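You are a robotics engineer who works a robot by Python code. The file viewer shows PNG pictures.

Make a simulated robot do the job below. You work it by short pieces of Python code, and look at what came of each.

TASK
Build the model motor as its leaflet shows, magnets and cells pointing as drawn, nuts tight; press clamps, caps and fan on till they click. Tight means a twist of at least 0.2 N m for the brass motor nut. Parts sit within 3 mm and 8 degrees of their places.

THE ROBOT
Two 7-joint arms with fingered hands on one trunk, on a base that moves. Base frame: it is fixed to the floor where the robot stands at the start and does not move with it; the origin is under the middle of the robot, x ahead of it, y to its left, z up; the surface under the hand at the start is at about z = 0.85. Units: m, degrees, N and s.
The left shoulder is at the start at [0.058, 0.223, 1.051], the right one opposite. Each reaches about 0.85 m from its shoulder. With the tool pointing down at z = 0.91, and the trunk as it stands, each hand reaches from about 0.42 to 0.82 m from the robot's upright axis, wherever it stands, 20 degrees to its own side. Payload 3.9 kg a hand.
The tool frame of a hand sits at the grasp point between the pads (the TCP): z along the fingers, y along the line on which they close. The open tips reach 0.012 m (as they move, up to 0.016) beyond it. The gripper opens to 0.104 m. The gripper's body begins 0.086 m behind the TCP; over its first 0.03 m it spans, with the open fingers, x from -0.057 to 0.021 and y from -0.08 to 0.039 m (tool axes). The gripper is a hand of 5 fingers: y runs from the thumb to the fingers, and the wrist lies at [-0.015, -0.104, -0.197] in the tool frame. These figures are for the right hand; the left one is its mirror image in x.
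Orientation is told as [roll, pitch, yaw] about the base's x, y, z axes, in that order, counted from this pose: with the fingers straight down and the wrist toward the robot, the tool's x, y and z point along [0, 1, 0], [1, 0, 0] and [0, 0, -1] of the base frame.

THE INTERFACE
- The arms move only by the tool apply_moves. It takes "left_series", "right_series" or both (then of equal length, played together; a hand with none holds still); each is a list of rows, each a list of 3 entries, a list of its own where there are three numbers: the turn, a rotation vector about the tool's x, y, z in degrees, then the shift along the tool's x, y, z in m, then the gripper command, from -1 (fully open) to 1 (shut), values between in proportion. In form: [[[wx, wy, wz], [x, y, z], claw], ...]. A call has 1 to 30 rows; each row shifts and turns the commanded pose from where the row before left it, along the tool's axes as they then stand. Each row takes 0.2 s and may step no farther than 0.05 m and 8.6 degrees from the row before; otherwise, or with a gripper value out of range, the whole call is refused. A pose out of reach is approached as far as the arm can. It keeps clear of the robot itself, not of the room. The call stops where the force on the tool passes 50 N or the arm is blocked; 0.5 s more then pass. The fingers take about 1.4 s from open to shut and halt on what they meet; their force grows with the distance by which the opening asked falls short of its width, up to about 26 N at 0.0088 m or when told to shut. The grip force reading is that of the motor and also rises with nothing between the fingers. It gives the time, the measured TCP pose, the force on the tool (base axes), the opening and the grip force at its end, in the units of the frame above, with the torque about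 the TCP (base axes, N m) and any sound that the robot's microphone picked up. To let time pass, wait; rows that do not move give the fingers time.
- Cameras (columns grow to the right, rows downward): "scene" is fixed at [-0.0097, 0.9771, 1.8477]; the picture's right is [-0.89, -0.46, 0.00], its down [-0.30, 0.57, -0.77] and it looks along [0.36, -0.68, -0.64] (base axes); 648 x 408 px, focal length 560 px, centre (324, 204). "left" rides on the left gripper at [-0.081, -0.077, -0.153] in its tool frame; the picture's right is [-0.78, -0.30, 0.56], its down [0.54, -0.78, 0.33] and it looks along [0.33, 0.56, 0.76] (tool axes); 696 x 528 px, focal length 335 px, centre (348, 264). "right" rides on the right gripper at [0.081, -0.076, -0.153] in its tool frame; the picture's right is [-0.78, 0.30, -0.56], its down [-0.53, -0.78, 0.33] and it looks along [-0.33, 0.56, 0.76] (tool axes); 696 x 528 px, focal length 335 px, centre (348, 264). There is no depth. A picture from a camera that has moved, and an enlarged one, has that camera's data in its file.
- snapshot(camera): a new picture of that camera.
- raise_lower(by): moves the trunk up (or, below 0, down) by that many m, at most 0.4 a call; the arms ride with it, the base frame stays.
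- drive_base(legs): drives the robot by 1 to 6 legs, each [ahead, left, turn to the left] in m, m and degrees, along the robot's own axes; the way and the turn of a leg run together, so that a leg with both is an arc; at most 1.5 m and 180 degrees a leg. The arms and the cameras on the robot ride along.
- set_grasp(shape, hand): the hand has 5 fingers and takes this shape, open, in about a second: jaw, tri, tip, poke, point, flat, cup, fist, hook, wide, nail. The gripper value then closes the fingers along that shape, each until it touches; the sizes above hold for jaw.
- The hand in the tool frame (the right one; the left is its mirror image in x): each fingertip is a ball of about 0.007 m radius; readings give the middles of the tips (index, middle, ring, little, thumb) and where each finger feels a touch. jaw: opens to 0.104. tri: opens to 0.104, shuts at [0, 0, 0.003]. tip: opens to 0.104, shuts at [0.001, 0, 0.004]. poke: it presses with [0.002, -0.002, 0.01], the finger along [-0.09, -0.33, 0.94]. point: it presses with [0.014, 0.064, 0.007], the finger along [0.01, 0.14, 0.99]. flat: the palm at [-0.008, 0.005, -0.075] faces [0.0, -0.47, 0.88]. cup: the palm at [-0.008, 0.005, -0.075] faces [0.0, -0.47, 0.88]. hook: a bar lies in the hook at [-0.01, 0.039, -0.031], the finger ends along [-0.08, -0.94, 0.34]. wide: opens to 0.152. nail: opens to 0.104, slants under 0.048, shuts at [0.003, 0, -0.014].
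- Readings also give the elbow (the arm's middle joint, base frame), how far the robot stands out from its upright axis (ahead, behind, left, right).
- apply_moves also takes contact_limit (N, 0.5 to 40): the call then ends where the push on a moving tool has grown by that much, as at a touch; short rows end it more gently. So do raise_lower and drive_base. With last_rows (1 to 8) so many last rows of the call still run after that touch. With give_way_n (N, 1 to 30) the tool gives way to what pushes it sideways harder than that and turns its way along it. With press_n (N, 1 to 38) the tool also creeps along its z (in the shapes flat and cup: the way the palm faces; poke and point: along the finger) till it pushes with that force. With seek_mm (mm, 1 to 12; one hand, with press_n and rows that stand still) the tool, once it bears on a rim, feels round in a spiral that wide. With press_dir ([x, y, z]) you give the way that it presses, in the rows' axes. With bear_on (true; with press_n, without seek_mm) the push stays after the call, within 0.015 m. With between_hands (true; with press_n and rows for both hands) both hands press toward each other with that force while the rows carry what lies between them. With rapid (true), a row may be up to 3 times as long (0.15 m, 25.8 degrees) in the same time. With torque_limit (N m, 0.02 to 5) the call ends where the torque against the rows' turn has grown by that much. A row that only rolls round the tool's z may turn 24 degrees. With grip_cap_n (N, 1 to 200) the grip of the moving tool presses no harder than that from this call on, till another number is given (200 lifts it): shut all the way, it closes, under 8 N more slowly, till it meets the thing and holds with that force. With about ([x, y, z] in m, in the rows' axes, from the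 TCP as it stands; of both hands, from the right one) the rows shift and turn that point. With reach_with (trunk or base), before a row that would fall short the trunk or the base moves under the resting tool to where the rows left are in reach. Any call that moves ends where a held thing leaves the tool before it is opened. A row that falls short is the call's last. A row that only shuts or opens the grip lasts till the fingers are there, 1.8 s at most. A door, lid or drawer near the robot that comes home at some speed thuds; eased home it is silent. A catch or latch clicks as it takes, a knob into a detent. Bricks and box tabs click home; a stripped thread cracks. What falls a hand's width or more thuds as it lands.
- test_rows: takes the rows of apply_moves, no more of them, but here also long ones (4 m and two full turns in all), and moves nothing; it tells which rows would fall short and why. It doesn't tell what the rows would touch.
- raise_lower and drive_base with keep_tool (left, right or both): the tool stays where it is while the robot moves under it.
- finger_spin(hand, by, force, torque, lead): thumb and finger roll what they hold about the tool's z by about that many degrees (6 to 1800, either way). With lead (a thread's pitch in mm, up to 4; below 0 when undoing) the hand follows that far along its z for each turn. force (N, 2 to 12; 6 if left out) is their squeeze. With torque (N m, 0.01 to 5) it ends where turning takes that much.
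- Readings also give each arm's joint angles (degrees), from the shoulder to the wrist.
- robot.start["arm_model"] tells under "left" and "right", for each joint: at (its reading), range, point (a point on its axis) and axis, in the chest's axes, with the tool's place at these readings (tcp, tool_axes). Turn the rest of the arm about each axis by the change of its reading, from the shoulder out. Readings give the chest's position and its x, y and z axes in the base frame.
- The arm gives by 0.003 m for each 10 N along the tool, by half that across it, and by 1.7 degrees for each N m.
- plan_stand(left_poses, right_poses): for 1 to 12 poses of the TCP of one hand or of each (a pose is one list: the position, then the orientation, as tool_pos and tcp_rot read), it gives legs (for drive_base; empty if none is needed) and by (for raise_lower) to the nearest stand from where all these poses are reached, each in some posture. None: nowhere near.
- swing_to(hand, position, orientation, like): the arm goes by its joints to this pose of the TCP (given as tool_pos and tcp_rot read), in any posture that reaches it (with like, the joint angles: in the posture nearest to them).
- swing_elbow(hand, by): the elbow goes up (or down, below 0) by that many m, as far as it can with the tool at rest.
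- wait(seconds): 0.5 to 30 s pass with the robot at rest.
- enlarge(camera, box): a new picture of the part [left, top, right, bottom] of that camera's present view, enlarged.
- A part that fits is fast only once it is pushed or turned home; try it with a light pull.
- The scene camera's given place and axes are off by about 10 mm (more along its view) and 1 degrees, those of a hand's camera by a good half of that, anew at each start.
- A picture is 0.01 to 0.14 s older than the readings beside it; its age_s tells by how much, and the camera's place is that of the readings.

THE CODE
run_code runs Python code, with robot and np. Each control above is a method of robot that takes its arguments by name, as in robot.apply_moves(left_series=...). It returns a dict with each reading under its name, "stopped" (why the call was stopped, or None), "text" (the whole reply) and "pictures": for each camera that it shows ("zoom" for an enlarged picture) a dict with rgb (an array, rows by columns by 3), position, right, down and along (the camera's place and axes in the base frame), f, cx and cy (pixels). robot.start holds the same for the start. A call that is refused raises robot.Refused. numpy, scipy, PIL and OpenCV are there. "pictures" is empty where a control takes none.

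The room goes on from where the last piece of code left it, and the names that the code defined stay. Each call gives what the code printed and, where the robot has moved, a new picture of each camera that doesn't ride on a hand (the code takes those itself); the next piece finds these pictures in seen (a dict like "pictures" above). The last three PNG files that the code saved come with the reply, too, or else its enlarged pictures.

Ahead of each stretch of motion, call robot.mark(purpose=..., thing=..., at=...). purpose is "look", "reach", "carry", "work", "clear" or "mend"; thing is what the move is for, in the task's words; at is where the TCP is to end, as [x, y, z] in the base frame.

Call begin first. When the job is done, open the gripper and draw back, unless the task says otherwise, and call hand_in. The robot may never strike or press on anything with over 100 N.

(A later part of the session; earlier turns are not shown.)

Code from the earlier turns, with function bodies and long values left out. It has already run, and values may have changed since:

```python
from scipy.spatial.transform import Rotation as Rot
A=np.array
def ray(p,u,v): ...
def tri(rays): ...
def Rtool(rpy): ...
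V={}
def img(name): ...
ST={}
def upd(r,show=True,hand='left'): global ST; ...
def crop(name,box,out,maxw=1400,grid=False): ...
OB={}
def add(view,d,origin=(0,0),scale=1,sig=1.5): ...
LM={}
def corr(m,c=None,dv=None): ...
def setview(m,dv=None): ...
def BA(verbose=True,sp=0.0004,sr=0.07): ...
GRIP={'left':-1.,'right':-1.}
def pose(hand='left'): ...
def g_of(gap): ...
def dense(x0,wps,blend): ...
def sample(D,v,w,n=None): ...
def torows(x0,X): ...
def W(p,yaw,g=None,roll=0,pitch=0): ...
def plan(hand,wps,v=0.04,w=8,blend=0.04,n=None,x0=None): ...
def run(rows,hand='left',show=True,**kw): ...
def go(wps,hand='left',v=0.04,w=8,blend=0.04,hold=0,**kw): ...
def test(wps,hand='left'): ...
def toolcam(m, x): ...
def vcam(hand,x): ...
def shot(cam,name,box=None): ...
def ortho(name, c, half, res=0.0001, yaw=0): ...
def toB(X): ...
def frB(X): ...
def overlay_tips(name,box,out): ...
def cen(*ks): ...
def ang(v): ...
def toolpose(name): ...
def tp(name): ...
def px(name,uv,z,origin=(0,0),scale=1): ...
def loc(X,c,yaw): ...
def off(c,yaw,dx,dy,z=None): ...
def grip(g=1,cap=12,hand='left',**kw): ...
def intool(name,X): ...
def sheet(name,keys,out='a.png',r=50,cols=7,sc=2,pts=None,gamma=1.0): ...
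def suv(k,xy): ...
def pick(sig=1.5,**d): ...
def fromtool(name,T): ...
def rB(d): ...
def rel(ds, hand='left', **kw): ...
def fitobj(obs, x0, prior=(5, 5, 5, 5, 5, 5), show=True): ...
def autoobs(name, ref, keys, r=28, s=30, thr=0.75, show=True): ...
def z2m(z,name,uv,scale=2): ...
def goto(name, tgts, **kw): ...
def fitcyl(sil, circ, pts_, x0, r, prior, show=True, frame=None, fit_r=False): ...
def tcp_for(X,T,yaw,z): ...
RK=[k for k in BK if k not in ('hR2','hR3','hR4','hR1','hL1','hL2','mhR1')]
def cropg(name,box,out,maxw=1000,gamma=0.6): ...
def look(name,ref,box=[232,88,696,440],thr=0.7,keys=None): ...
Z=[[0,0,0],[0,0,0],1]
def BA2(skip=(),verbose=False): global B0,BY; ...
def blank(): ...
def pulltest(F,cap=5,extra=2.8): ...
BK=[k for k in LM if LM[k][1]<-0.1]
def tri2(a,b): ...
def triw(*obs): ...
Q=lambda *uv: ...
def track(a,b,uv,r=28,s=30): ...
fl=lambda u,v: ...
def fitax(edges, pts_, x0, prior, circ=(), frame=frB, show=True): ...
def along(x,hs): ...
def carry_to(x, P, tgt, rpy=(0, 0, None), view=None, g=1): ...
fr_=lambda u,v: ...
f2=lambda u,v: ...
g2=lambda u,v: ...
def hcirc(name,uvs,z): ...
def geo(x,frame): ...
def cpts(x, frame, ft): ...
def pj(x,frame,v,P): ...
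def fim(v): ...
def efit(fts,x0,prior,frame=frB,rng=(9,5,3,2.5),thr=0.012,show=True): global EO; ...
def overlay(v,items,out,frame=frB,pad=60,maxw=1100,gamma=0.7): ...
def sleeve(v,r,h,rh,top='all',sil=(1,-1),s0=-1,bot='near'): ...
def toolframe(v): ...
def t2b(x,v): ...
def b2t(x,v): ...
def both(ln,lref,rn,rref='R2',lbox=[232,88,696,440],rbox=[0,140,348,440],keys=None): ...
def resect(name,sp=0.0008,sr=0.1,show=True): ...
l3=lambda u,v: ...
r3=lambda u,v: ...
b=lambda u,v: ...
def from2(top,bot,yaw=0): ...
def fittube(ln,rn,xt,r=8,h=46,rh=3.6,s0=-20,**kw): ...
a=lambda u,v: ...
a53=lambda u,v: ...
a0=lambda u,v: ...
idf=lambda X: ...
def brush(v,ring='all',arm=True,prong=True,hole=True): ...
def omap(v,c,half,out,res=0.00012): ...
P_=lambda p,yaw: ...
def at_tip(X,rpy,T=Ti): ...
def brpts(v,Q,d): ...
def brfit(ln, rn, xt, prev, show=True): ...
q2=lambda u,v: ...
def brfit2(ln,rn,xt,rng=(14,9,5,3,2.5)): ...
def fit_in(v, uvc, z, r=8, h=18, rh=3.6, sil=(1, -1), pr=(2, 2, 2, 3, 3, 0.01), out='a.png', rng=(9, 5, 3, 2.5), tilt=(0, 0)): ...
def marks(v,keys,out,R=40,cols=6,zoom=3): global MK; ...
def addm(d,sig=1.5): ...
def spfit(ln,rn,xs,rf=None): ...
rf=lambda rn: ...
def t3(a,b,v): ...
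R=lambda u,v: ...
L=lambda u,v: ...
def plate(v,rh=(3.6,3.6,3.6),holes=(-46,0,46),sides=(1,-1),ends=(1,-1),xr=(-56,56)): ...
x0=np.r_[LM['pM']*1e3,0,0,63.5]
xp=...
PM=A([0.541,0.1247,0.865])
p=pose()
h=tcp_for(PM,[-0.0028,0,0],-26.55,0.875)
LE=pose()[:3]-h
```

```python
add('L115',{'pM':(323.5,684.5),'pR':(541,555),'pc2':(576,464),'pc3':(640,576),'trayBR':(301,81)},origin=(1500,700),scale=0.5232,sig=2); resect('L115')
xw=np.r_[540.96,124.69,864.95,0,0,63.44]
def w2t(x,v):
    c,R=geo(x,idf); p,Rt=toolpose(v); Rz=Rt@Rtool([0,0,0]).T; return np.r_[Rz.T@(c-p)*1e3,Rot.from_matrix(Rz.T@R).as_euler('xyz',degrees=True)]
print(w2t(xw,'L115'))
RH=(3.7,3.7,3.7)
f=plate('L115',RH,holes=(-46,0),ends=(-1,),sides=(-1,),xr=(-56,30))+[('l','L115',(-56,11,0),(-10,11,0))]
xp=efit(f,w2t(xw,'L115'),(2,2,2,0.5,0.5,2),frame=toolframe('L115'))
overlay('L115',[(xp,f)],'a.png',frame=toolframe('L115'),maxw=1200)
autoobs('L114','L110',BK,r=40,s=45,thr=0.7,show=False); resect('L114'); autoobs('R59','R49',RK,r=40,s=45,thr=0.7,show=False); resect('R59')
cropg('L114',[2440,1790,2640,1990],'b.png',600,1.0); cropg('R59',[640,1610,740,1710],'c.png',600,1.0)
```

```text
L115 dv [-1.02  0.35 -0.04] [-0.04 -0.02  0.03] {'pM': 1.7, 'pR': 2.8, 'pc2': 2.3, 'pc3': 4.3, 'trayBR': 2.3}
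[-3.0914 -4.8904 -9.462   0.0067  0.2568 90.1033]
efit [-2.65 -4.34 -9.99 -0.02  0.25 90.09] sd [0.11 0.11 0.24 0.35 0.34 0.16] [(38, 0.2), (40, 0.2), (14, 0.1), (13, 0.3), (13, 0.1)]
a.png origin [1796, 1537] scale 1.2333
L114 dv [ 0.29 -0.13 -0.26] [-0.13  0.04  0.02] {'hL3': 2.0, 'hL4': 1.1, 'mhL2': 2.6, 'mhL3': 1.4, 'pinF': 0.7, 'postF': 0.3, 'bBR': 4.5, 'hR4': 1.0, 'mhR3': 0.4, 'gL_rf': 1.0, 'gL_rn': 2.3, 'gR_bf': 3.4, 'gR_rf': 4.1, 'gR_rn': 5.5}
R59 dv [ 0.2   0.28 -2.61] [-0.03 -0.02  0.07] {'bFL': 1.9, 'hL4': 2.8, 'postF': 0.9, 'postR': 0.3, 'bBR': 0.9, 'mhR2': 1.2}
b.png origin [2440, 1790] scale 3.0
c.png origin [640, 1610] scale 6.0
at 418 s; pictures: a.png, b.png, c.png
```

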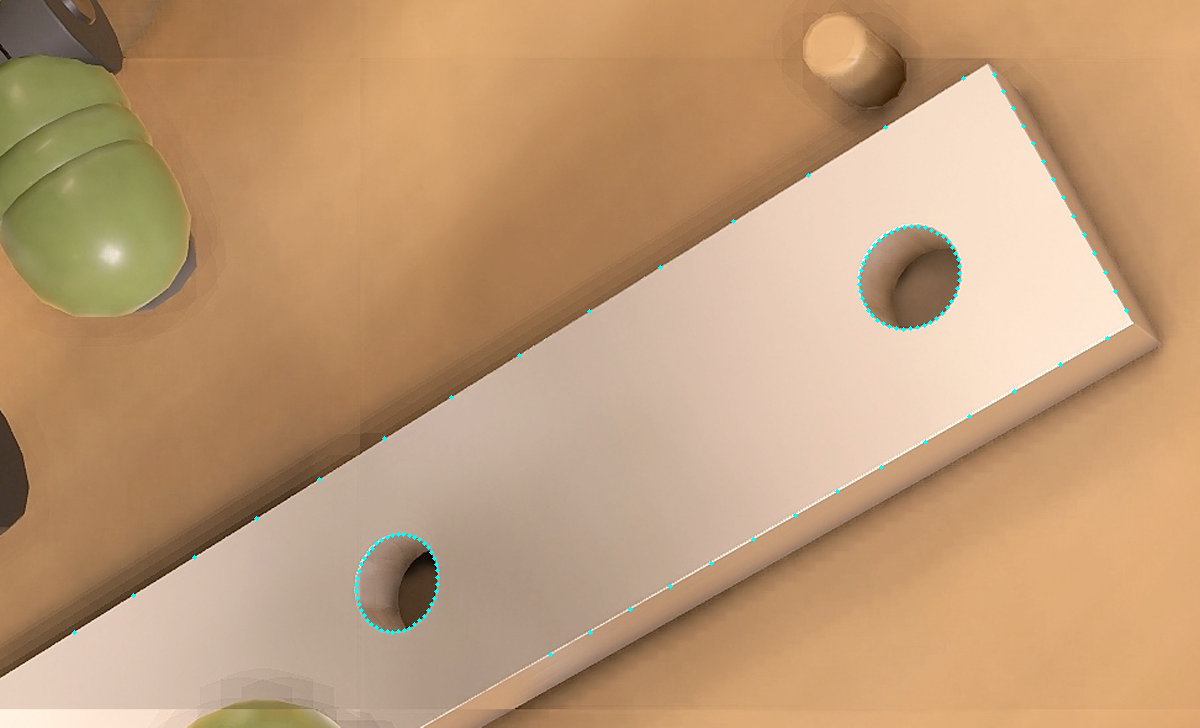

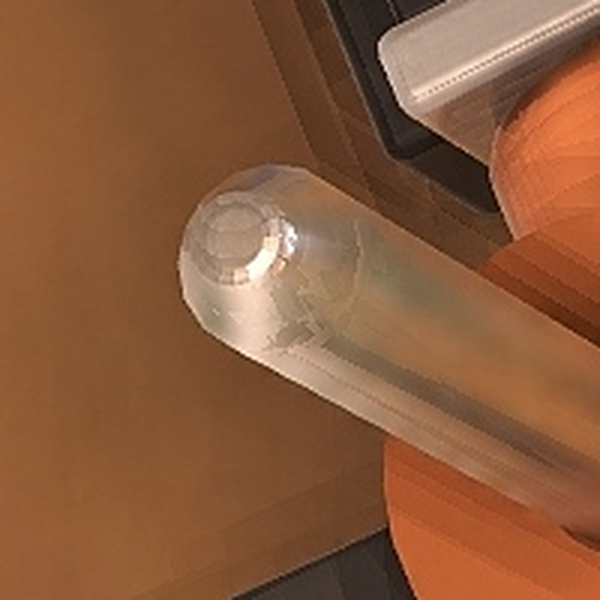

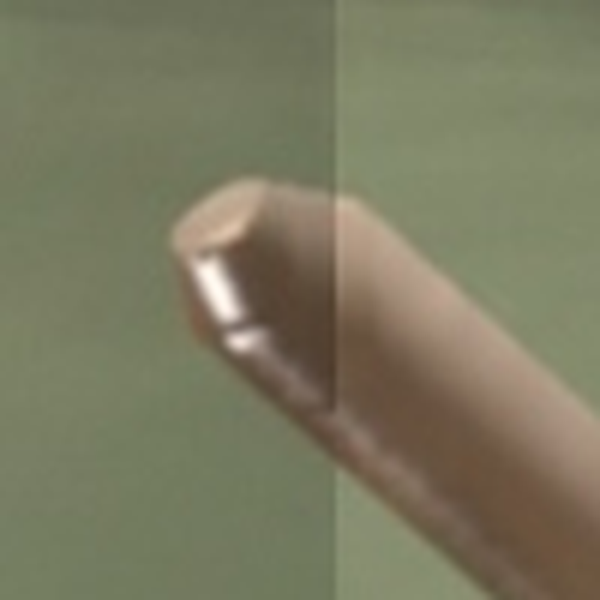

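```python
print('shaft tip',tri2(('L114',(2440+232/3,1790+235/3)),('R59',(640+220/6,1610+215/6))))
p=pose(); q=off(p[:3],p[5],(xp[0]+1.0)*1e-3,(xp[1]+2.7)*1e-3,0.856)+0.4*LE*[1,1,0]
go([W(q,-26.65,g_of(0.033))],v=0.008,contact_limit=3); print(q)
shot('left','L116',[232,176,580,440])
def plf(v,x,pr=(2,2,2,0.5,0.5,2),rng=(20,14,9,5,3,2.5),extra=[],out='a.png',x1=-14):
    f=plate(v,RH,holes=(-46,0),ends=(-1,),xr=(-56,x1))+extra
    x=efit(f,x,pr,frame=toolframe(v),rng=rng)
    if out: overlay(v,[(x,f)],out,frame=toolframe(v),maxw=1200,pad=200)
    return x
d=Rot.from_euler('z',26.65,degrees=True).apply(pose()[:3]-p[:3])*1e3
xp2=plf('L116',np.r_[xp[:3]-d,0,0,90]); print(ST['left_fingertips'])
```

```text
shaft tip (array([  0.31,  -0.17, 965.25]), 0.12)
t=419.7 stop=None pos=[0.5428, 0.1272, 0.8574] rot=[-0.4, 0.0, -26.7] F=[0.5, 0.2, -0.2] T=[-0.01, 0.01, -0.01] gap=0.0316 grip=0.1 q=[116.0, 78.3, -110.2, 98.2, 93.8, -48.9, -0.9]
   > left joints allow a turn about the tool's z of: [150.0, -180.0]
[0.5446 0.1255 0.856 ]
efit [-1.12 -3.34  7.95  0.07 -0.28 90.01] sd [0.12 0.12 0.22 0.34 0.33 0.18] [(35, 0.4), (39, 0.2), (14, 0.1), (14, 0.1), (11, 0.4)]
a.png origin [1758, 1319] scale 1.1364
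[[-0.0016, 0.0243, -0.0128], [0.0088, -0.004, -0.047], [0.025, -0.0065, -0.0543], [0.0358, -0.0081, -0.0606], [-0.0014, -0.0244, -0.0153]]
at 420 s; pictures: scene, a.png
```

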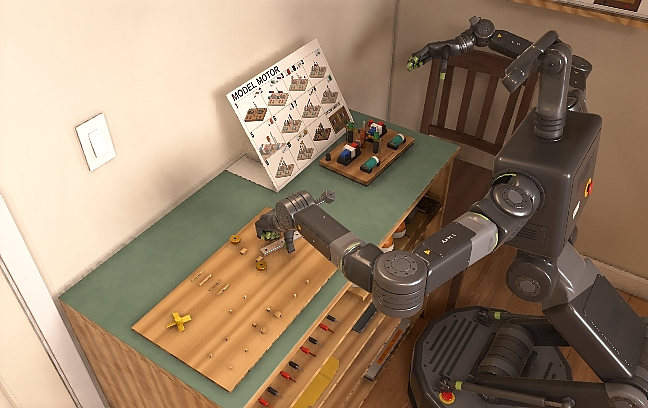

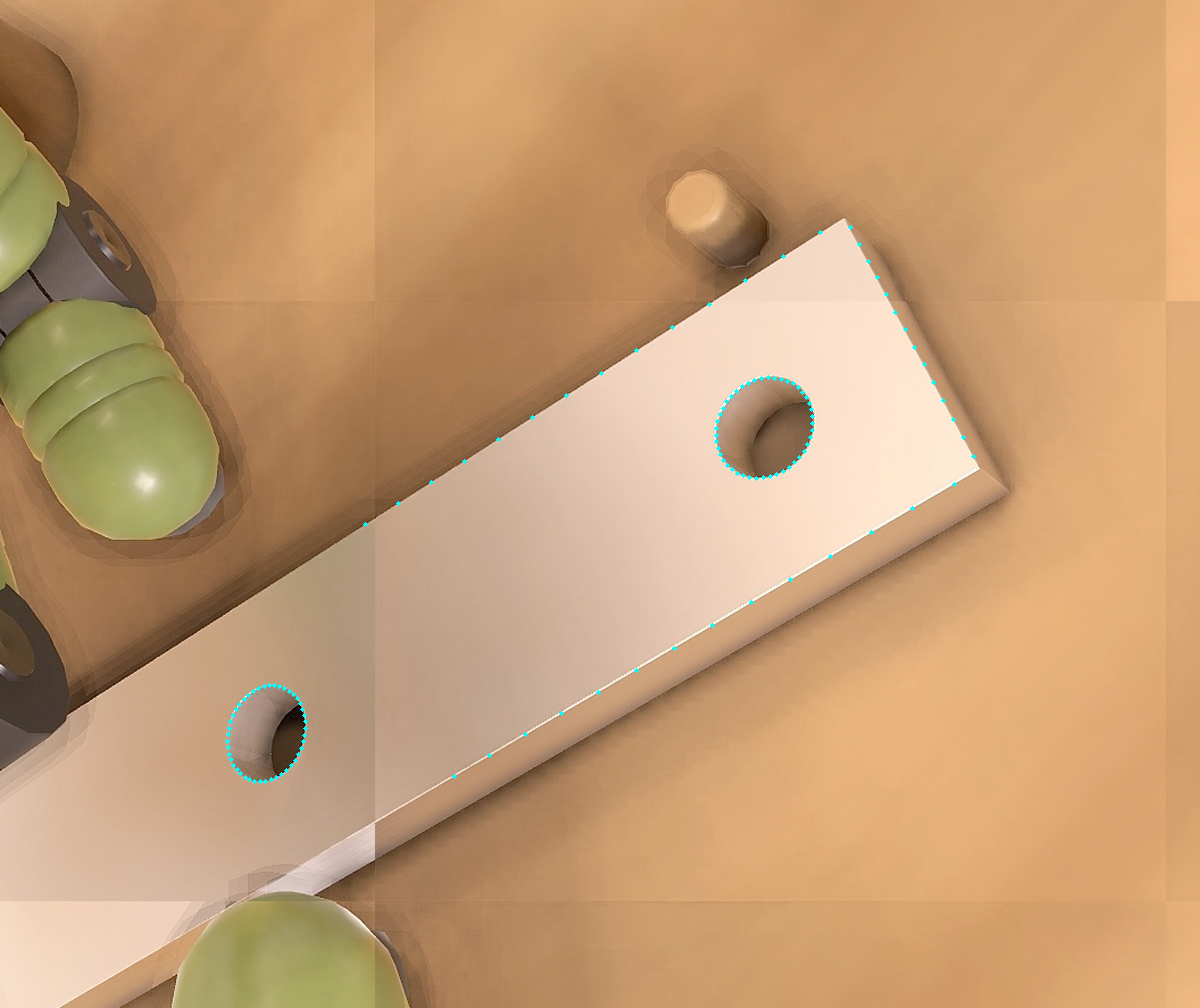

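```python
gg=GRIP['left']
run([[[0,0,0],[0,0,0],gg]]*4,press_n=3)
run([Z]*4,press_n=3,grip_cap_n=6)
print(ST['left_fingertips'])
shot('left','L117',[232,176,580,440])
xp3=plf('L117',np.r_[-1.2,-3.3,13.5,0,0,90],pr=(2,2,2,2,2,2))
```

```text
t=420.9 stop=None pos=[0.5417, 0.1269, 0.8515] rot=[-0.4, 0.0, -26.7] F=[0.8, 0.8, 0.4] T=[-0.01, 0.0, -0.01] gap=0.0316 grip=0.0 q=[115.4, 78.4, -110.4, 98.4, 93.4, -48.1, -0.8]
   > left joints allow a turn about the tool's z of: [150.0, -180.0]
t=423.1 stop=None pos=[0.5417, 0.1274, 0.8514] rot=[-0.4, -0.1, -26.7] F=[1.1, 0.0, 3.1] T=[0.01, 0.02, 0.01] gap=0.0162 grip=6.4 q=[115.2, 78.5, -110.2, 98.3, 93.5, -48.1, -0.9]
   > left_touch: [[-0.0001, 0.0101, -0.0088], -, -, -, [0.0003, -0.0117, -0.0099]]
   > left joints allow a turn about the tool's z of: [150.0, -180.0]
[[-0.0037, 0.0149, -0.0127], [0.0088, -0.003, -0.0568], [0.0248, -0.006, -0.0643], [0.0361, -0.0075, -0.0694], [-0.0024, -0.0181, -0.0151]]
efit [-1.41 -2.68 13.21 -0.18 -0.72 89.91] sd [0.14 0.14 0.23 0.46 0.42 0.22] [(39, 0.2), (37, 0.2), (14, 0.1), (13, 0.1), (12, 0.4)]
a.png origin [1716, 1305] scale 1.1215
at 423 s; pictures: scene, a.png
```

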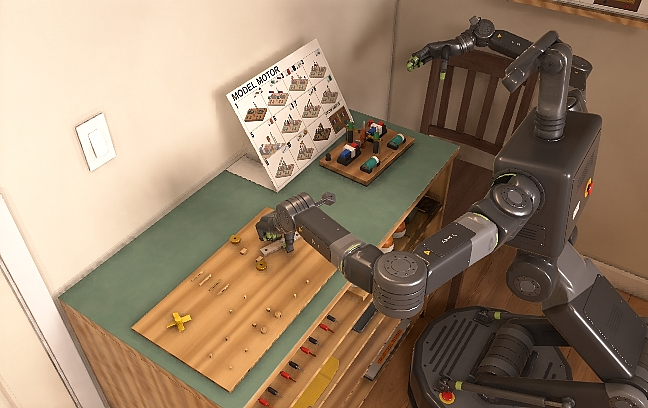

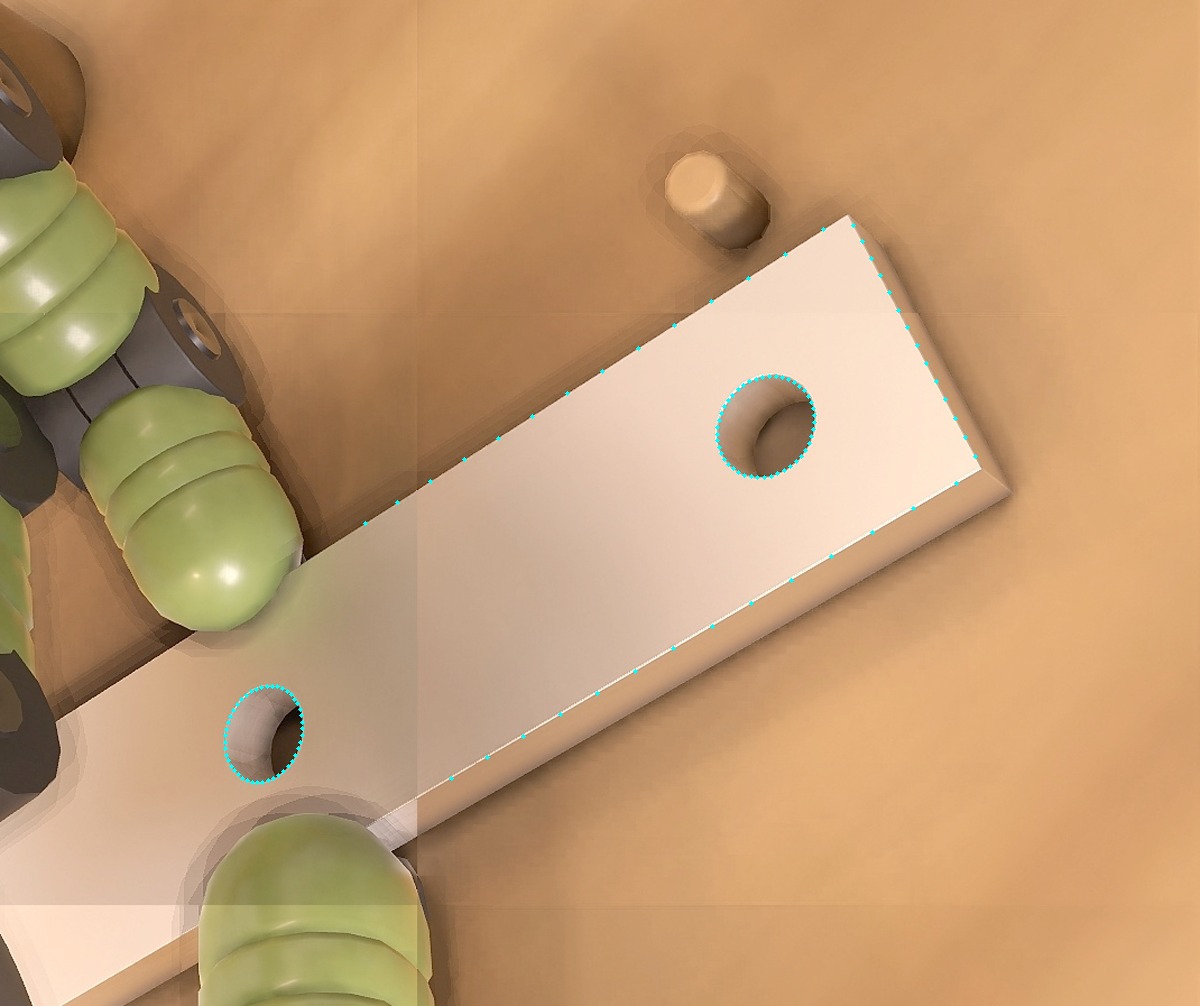

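```python
robot.mark(purpose='carry',thing='bridge plate',at=[0.529,-0.338,0.933])
run([[[0,0,0],[0,0,-0.006],1]]*3,grip_cap_n=6)
print(ST['left_fingertips'])
shot('left','L118',[232,176,580,440])
crop('L118',[1600,1250,2900,2350],'b.png',1100)
xp4=plf('L118',np.r_[-1.4,-2.7,12.5,0,0,90],pr=(2,2,2,4,6,3),rng=(30,20,14,9,5,3,2.5))
```

```text
t=424.2 stop=None pos=[0.5422, 0.1264, 0.8676] rot=[-0.4, 0.0, -26.7] F=[-0.1, -0.8, -0.8] T=[-0.02, 0.0, 0.03] gap=0.0153 grip=6.0 q=[116.4, 78.6, -108.8, 98.4, 93.9, -50.7, -0.8]
   > left_touch: [[0.0, 0.0104, -0.0082], -, -, -, [0.0002, -0.0116, -0.0066]]
   > left joints allow a turn about the tool's z of: [150.0, -180.0]
[[-0.0037, 0.0149, -0.0127], [0.0095, -0.0015, -0.0594], [0.0253, -0.0046, -0.0657], [0.0372, -0.0055, -0.0716], [-0.0019, -0.0185, -0.0133]]
b.png origin [1600, 1250] scale 0.8462
efit [-2.04 -2.87 11.58 -4.75 -6.1  89.8 ] sd [0.11 0.09 0.18 0.62 0.51 0.25] [(37, 0.5), (43, 0.3), (13, 0.1), (14, 0.1), (14, 0.1)]
a.png origin [1729, 1341] scale 1.0949
at 424 s; pictures: scene, b.png, a.png
```

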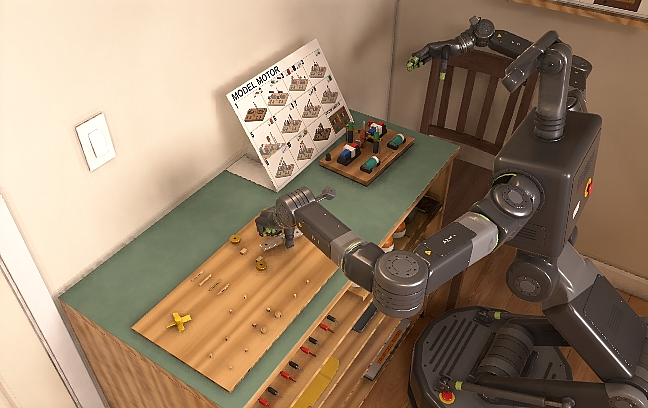

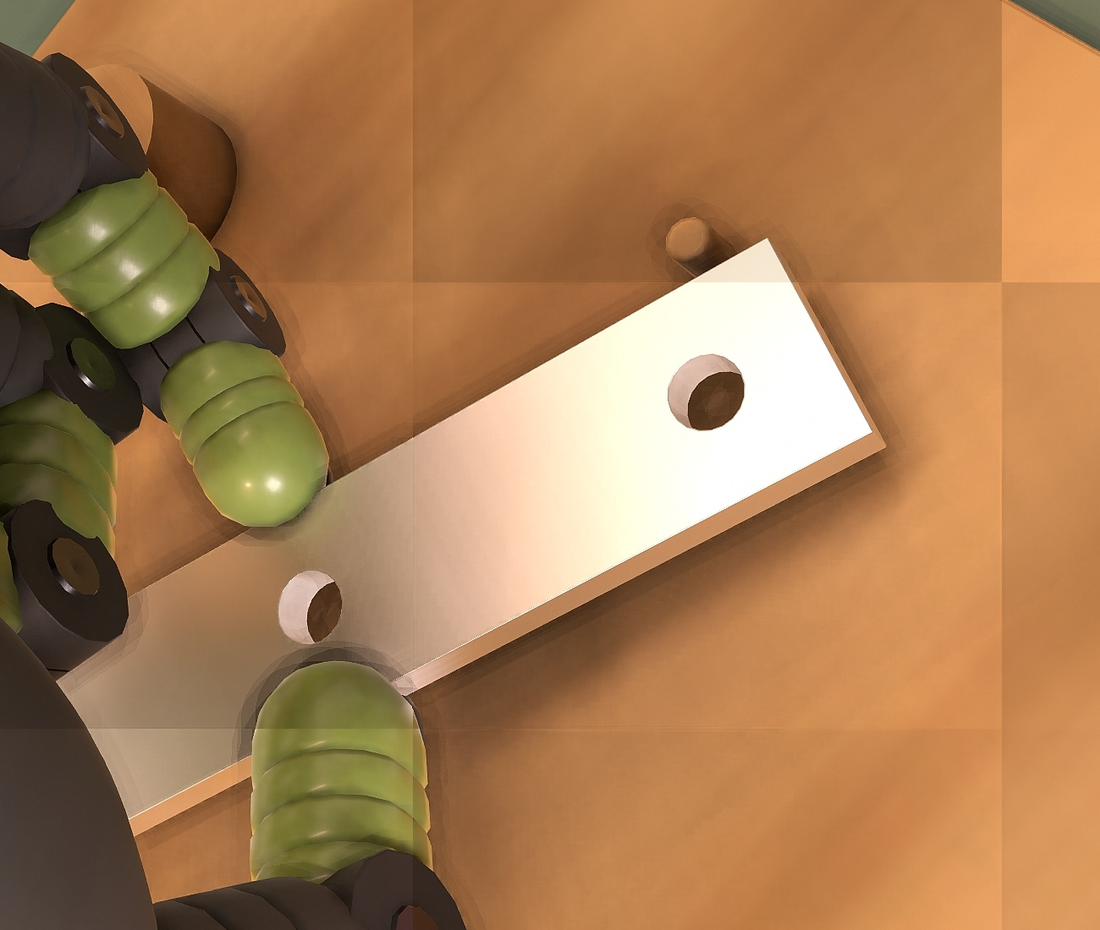

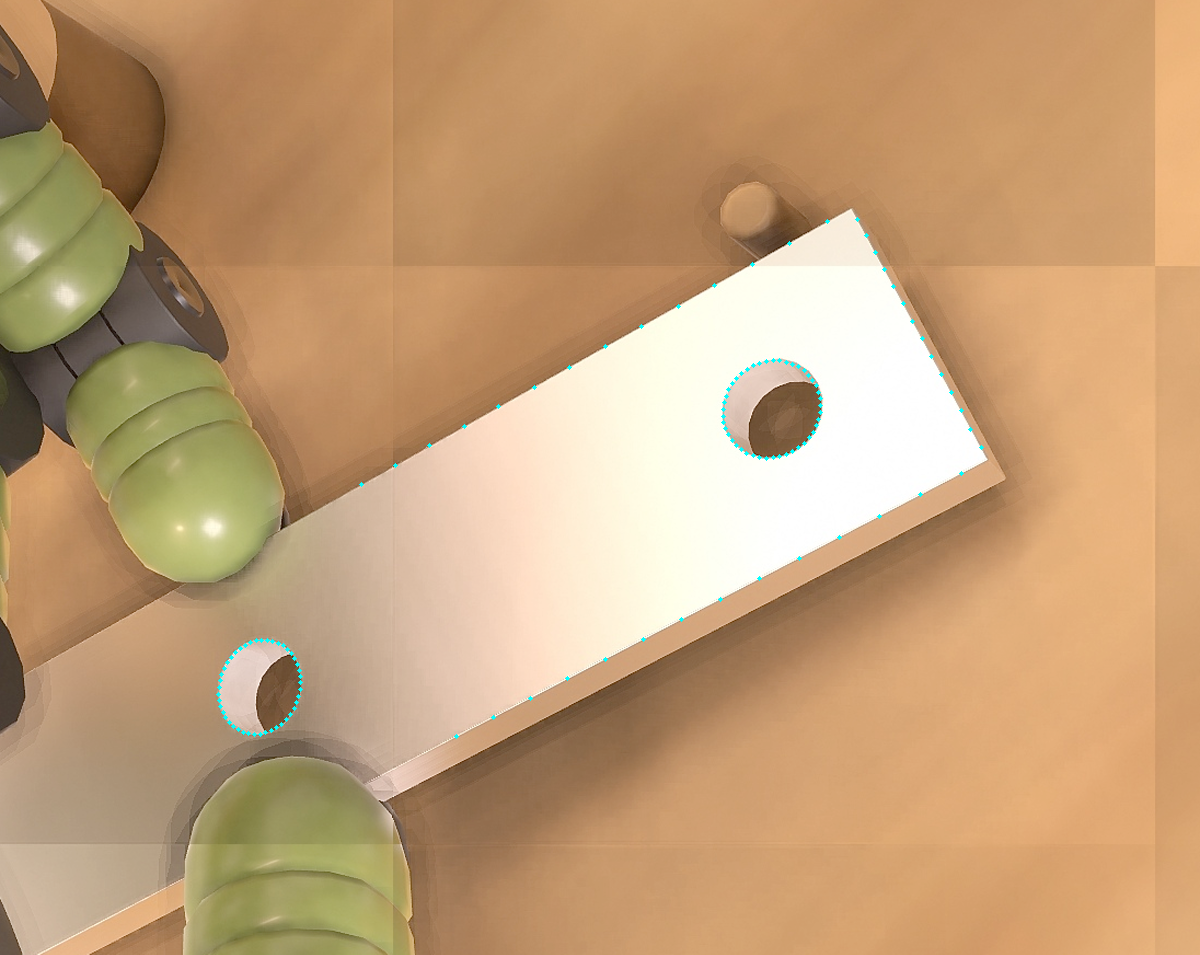

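```python
xb=t2b(xp4,'L118'); print(xb)
w=carry_to(xb,[0,0,0],[0,0,985.0],rpy=(0,0,0),view='L118'); print(np.round(w,4))
p=pose(); tg=A(w[:3])
wps=[W(p[:3]+[0,0,0.04],-26.7,1),W([0.538,0.05,0.975],-38,1,w[3]*0.3,w[4]*0.3),W([0.528,-0.23,1.0],-90,1,w[3]*0.9,w[4]*0.9),list(tg+[0,0,0.012])+w[3:],w]
test(wps)
go(wps,v=0.03,w=6,blend=0.03,grip_cap_n=6)
LE=pose()[:3]-tg; print(LE, ST['left_fingertips'])
shot('left','L119',[232,88,696,440]); autoobs('L119','L114',BK,r=40,s=70,thr=0.7); resect('L119')
shot('right','R60',[0,140,348,440]); autoobs('R60','R49',RK,r=40,s=45,thr=0.7,show=False); resect('R60')
crop('L119',[1500,700,4176,2640],'a.png',1400); marks('L119',BK,'b.png'); crop('R60',[100,1100,1300,2200],'c.png',1100)
```

```text
[-63.9513 458.9562 879.0131  -4.7255  -5.7896  72.7144]
[  0.5275  -0.3397   0.9732  -6.1782   4.7395 -99.4147   1.    ]
every row is in reach
left fingertips at the last pose, as now bent (base frame): [[0.526, -0.355, 0.984], [0.544, -0.345, 1.03], [0.561, -0.346, 1.036], [0.574, -0.347, 1.039], [0.532, -0.323, 0.988]]
t=429.3 stop=None pos=[0.5314, -0.3385, 0.9701] rot=[-6.0, 4.7, -98.9] F=[0.0, -0.1, -0.5] T=[-0.01, 0.0, 0.0] gap=0.0152 grip=5.7 q=[111.4, 4.7, -90.9, 48.6, 126.4, -79.9, -45.9]
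   > left_touch: [[-0.0001, 0.01, -0.0079], -, -, -, [0.0012, -0.0113, -0.0072]]
   > left joints allow a turn about the tool's z of: [20.0, -120.0]
[ 0.0039  0.0012 -0.0031] [[-0.0037, 0.0149, -0.0127], [0.0095, -0.0015, -0.0594], [0.0253, -0.0046, -0.0657], [0.0372, -0.0055, -0.0716], [-0.0029, -0.0168, -0.0139]]
ncc {'hL3': 0.9, 'hL4': 0.9, 'mhL2': 0.63, 'mhL3': 0.7, 'pinF': 0.76, 'postF': 0.37, 'bBR': 0.38, 'hR4': 0.87, 'mhR3': 0.78, 'gL_rf': 0.67, 'gL_rn': 0.64, 'gR_bf': 0.39, 'gR_rf': 0.78, 'gR_rn': 0.8}
L119 dv [0.17 0.45 0.02] [ 0.01 -0.   -0.02] {'hL3': 0.8, 'hL4': 0.8, 'pinF': 1.2, 'hR4': 2.5, 'mhR3': 1.6, 'gR_rf': 1.2, 'gR_rn': 2.0}
R60 dv [-0.25  0.11  0.38] [-0.16  0.26 -0.09] {'bFL': 2.7, 'hL4': 2.6, 'postF': 3.1, 'postR': 3.1, 'bBR': 0.9, 'mhR2': 1.5}
a.png origin [1500, 700] scale 0.5232
c.png origin [100, 1100] scale 0.9167
at 429 s; pictures: scene, a.png, b.png, c.png
```

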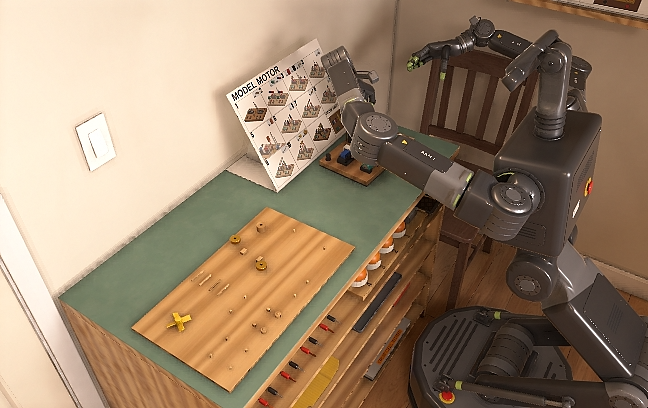

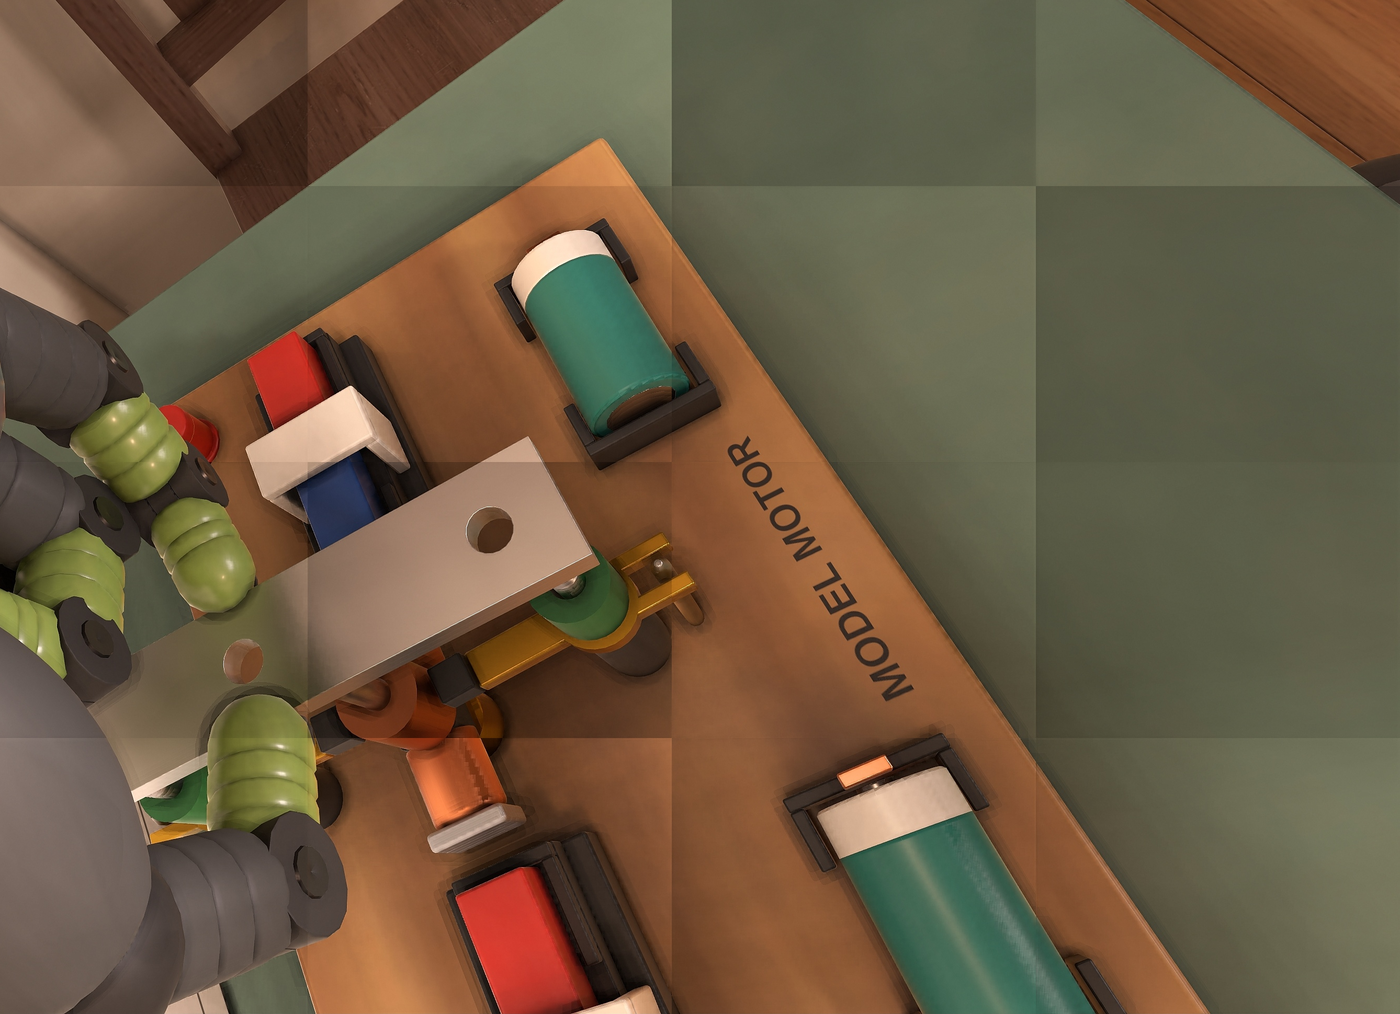

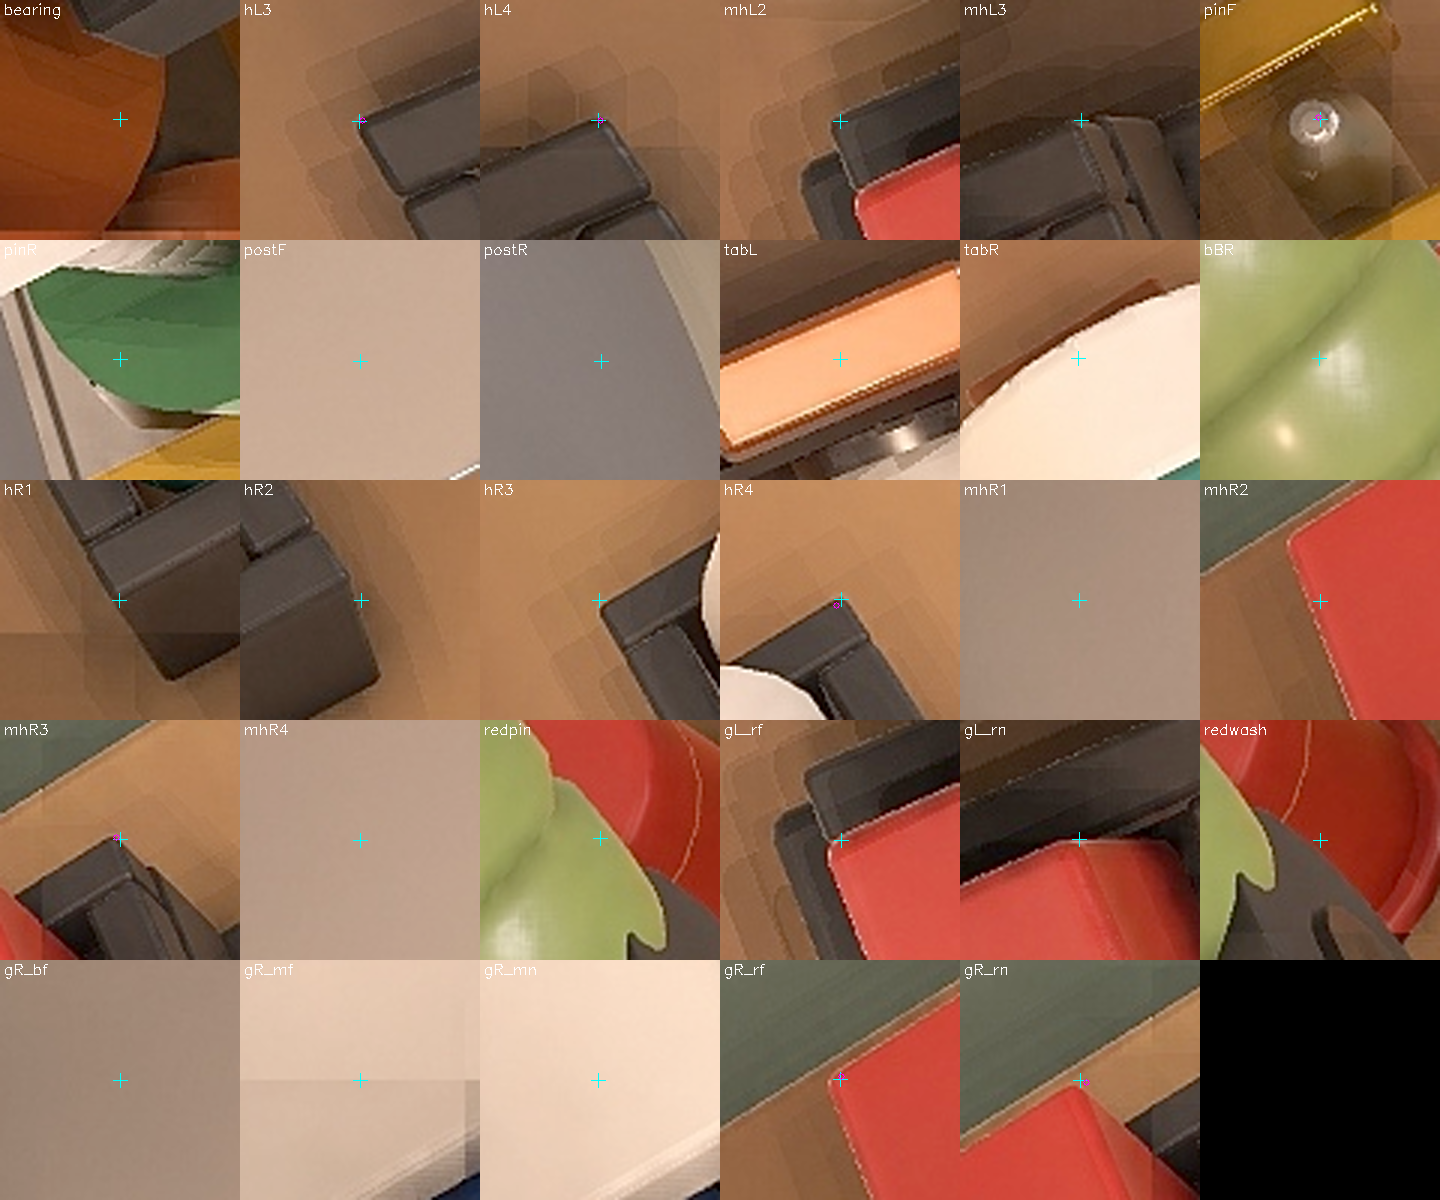

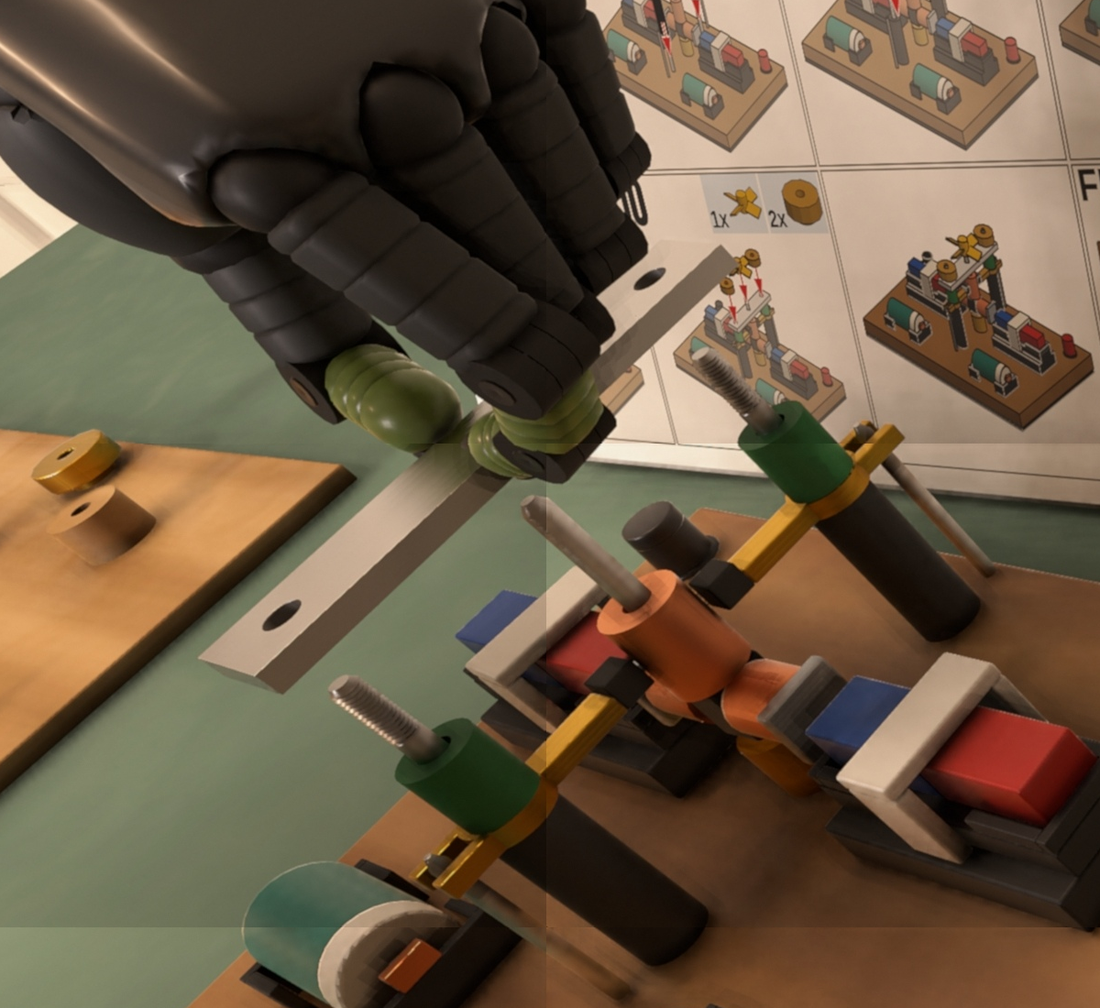

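```python
LM['shaft']=frB(A([0.2,-0.1,965.25])*1e-3)
marks('R60',['postF','postR','shaft','pinF','bBL','gR_bf','gL_bf','bFL','hL4','bBR','mhR2','gR_rf'],'b.png',cols=6)
print(V['R60']['x'],V['R59']['x'])
addm2=lambda v,d,sig=1.5:[OB.__setitem__((v,k),(u[0],u[1],sig)) for k,u in d.items()]
xp5=plf('L119',xp4,pr=(2,2,2,4,6,3),rng=(20,14,9,5,3,2.5)); xb=t2b(xp5,'L119'); print(xb)
```

```text
[ 0.4512 -0.6494  0.9975 55.     -5.1    -4.8   ] [ 0.4517 -0.6504  0.9994 55.     -5.1    -4.8   ]
efit [-1.89 -2.95 11.89 -3.81 -7.93 90.28] sd [0.11 0.08 0.18 0.63 0.55 0.27] [(40, 0.2), (37, 0.4), (12, 0.1), (12, 0.1), (13, 0.2)]
a.png origin [1726, 1343] scale 1.0899
[  3.3299  -0.0068 982.4472   1.0871  -1.8756   0.7157]
at 429 s; pictures: b.png, a.png
```

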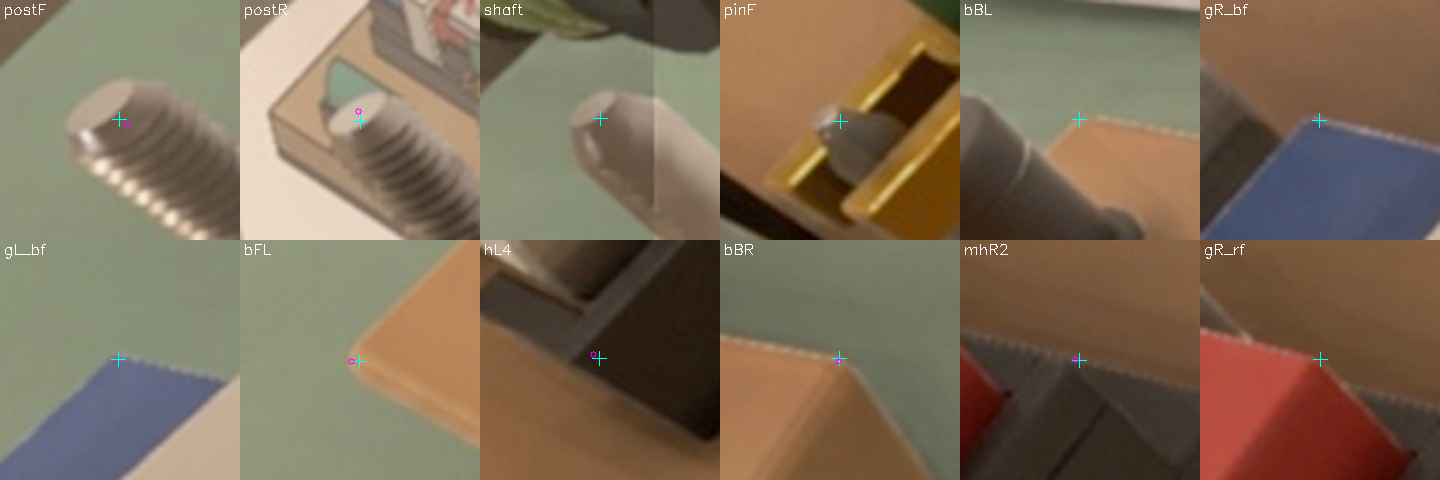

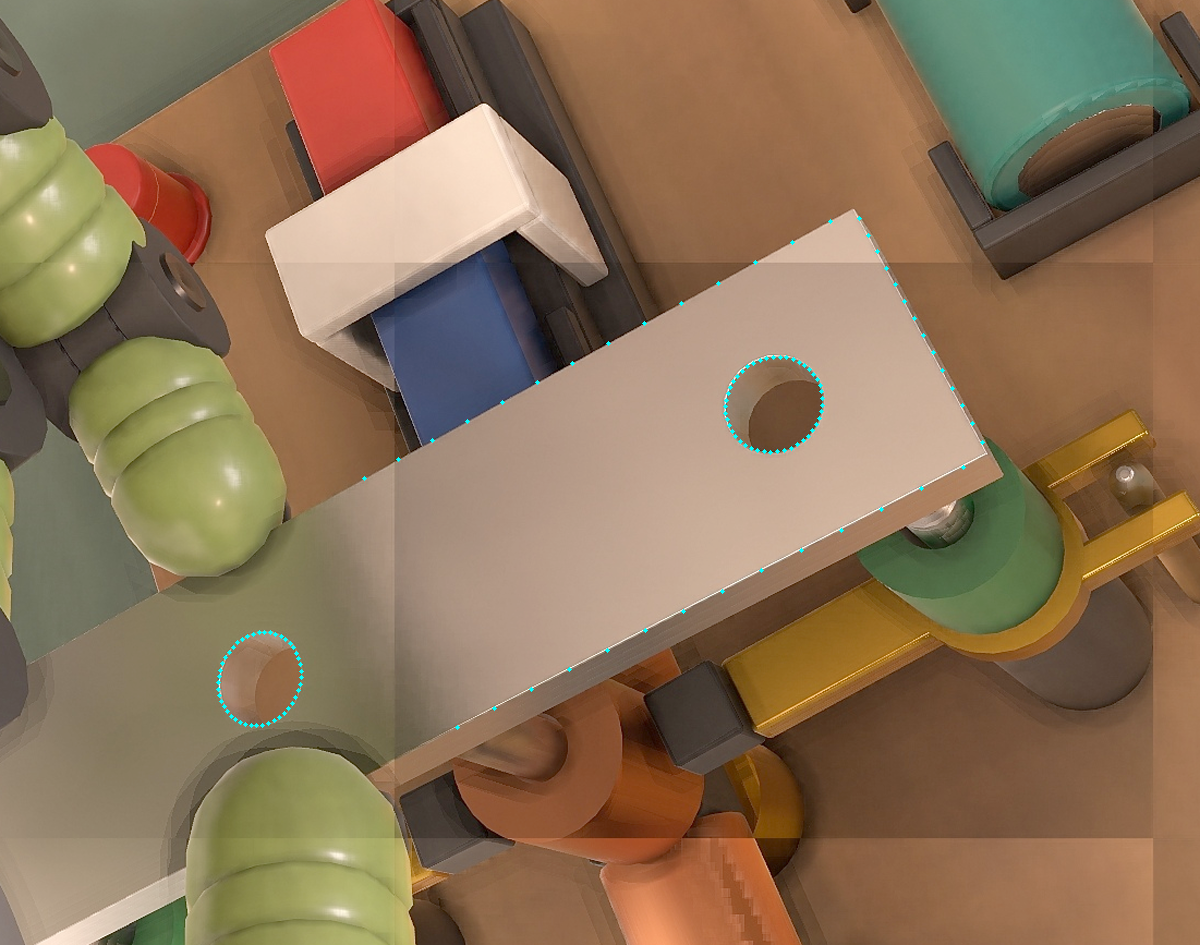

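```python
addm({'postF':(104,107),'postR':(355,110),'shaft':(594,107)},sig=0.5); addm({'pinF':(828,118),'gR_bf':(1315,120),'gL_bf':(116,358),'gR_rf':(1321,360)},sig=1.5); resect('R60')
RK2=['bFL','hL4','bBR','mhR2','pinF','gR_bf','gL_bf','gR_rf','postF','postR','shaft']
def plboth(ln,rn,x,pr=(1.5,1.5,1.5,2,2,2),rng=(9,5,3,2.5),holes=True):
    f=plate(ln,RH,holes=(-46,0),ends=(-1,),xr=(-56,-14))
    f+=[('l',rn,(-56,11,0),(-12,11,0)),('l',rn,(-56,-11,0),(-12,-11,0)),('l',rn,(-56,-11,-5),(-12,-11,-5)),('l',rn,(-58,-10,0),(-58,10,0)),('l',rn,(-58,-10,-5),(-58,10,-5)),('l',rn,(30,-11,-5),(56,-11,-5)),('l',rn,(58,-11,-4.5),(58,-11,-0.5))]
    if holes: f+=[('c',rn,0,3.7,'all',(h,0)) for h in (-46,46)]
    x=efit(f,x,pr,rng=rng); R=Rot.from_euler('xyz',x[3:6],degrees=True)
    for h in (-46,0,46): print('hole bottom',np.round(x[:3]+R.apply([h,0,-5]),2))
    return x,f
xb,f=plboth('L119','R60',xb,rng=(14,9,5,3,2.5)); print(b2t(xb,'L119'))
overlay('R60',[(xb,f)],'a.png',maxw=1200,pad=100)
```

```text
R60 dv [ 0.16  0.45 -2.19] [-0.06  0.05  0.03] {'bFL': 1.7, 'hL4': 2.3, 'postF': 0.7, 'postR': 0.9, 'bBR': 1.7, 'mhR2': 1.2, 'shaft': 0.6, 'pinF': 1.4, 'gR_bf': 1.6, 'gL_bf': 1.5, 'gR_rf': 2.7}
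efit [  3.41  -0.4  981.48   0.89  -1.38   0.51] sd [0.03 0.06 0.06 0.31 0.08 0.08] [(36, 0.4), (28, 1.3), (12, 0.2), (11, 0.1), (13, 0.2), (12, 0.2), (13, 0.6), (0, None), (3, 2.3), (1, 0.4), (0, None), (0, None), (18, 0.6), (24, 0.4)]
hole bottom [-42.45  -0.73 975.37]
hole bottom [  3.53  -0.32 976.48]
hole bottom [ 49.52   0.09 977.59]
[-1.4164 -2.7705 10.9704 -3.9789 -7.4548 90.0279]
a.png origin [220, 1266] scale 1.5345
at 429 s; pictures: a.png
```

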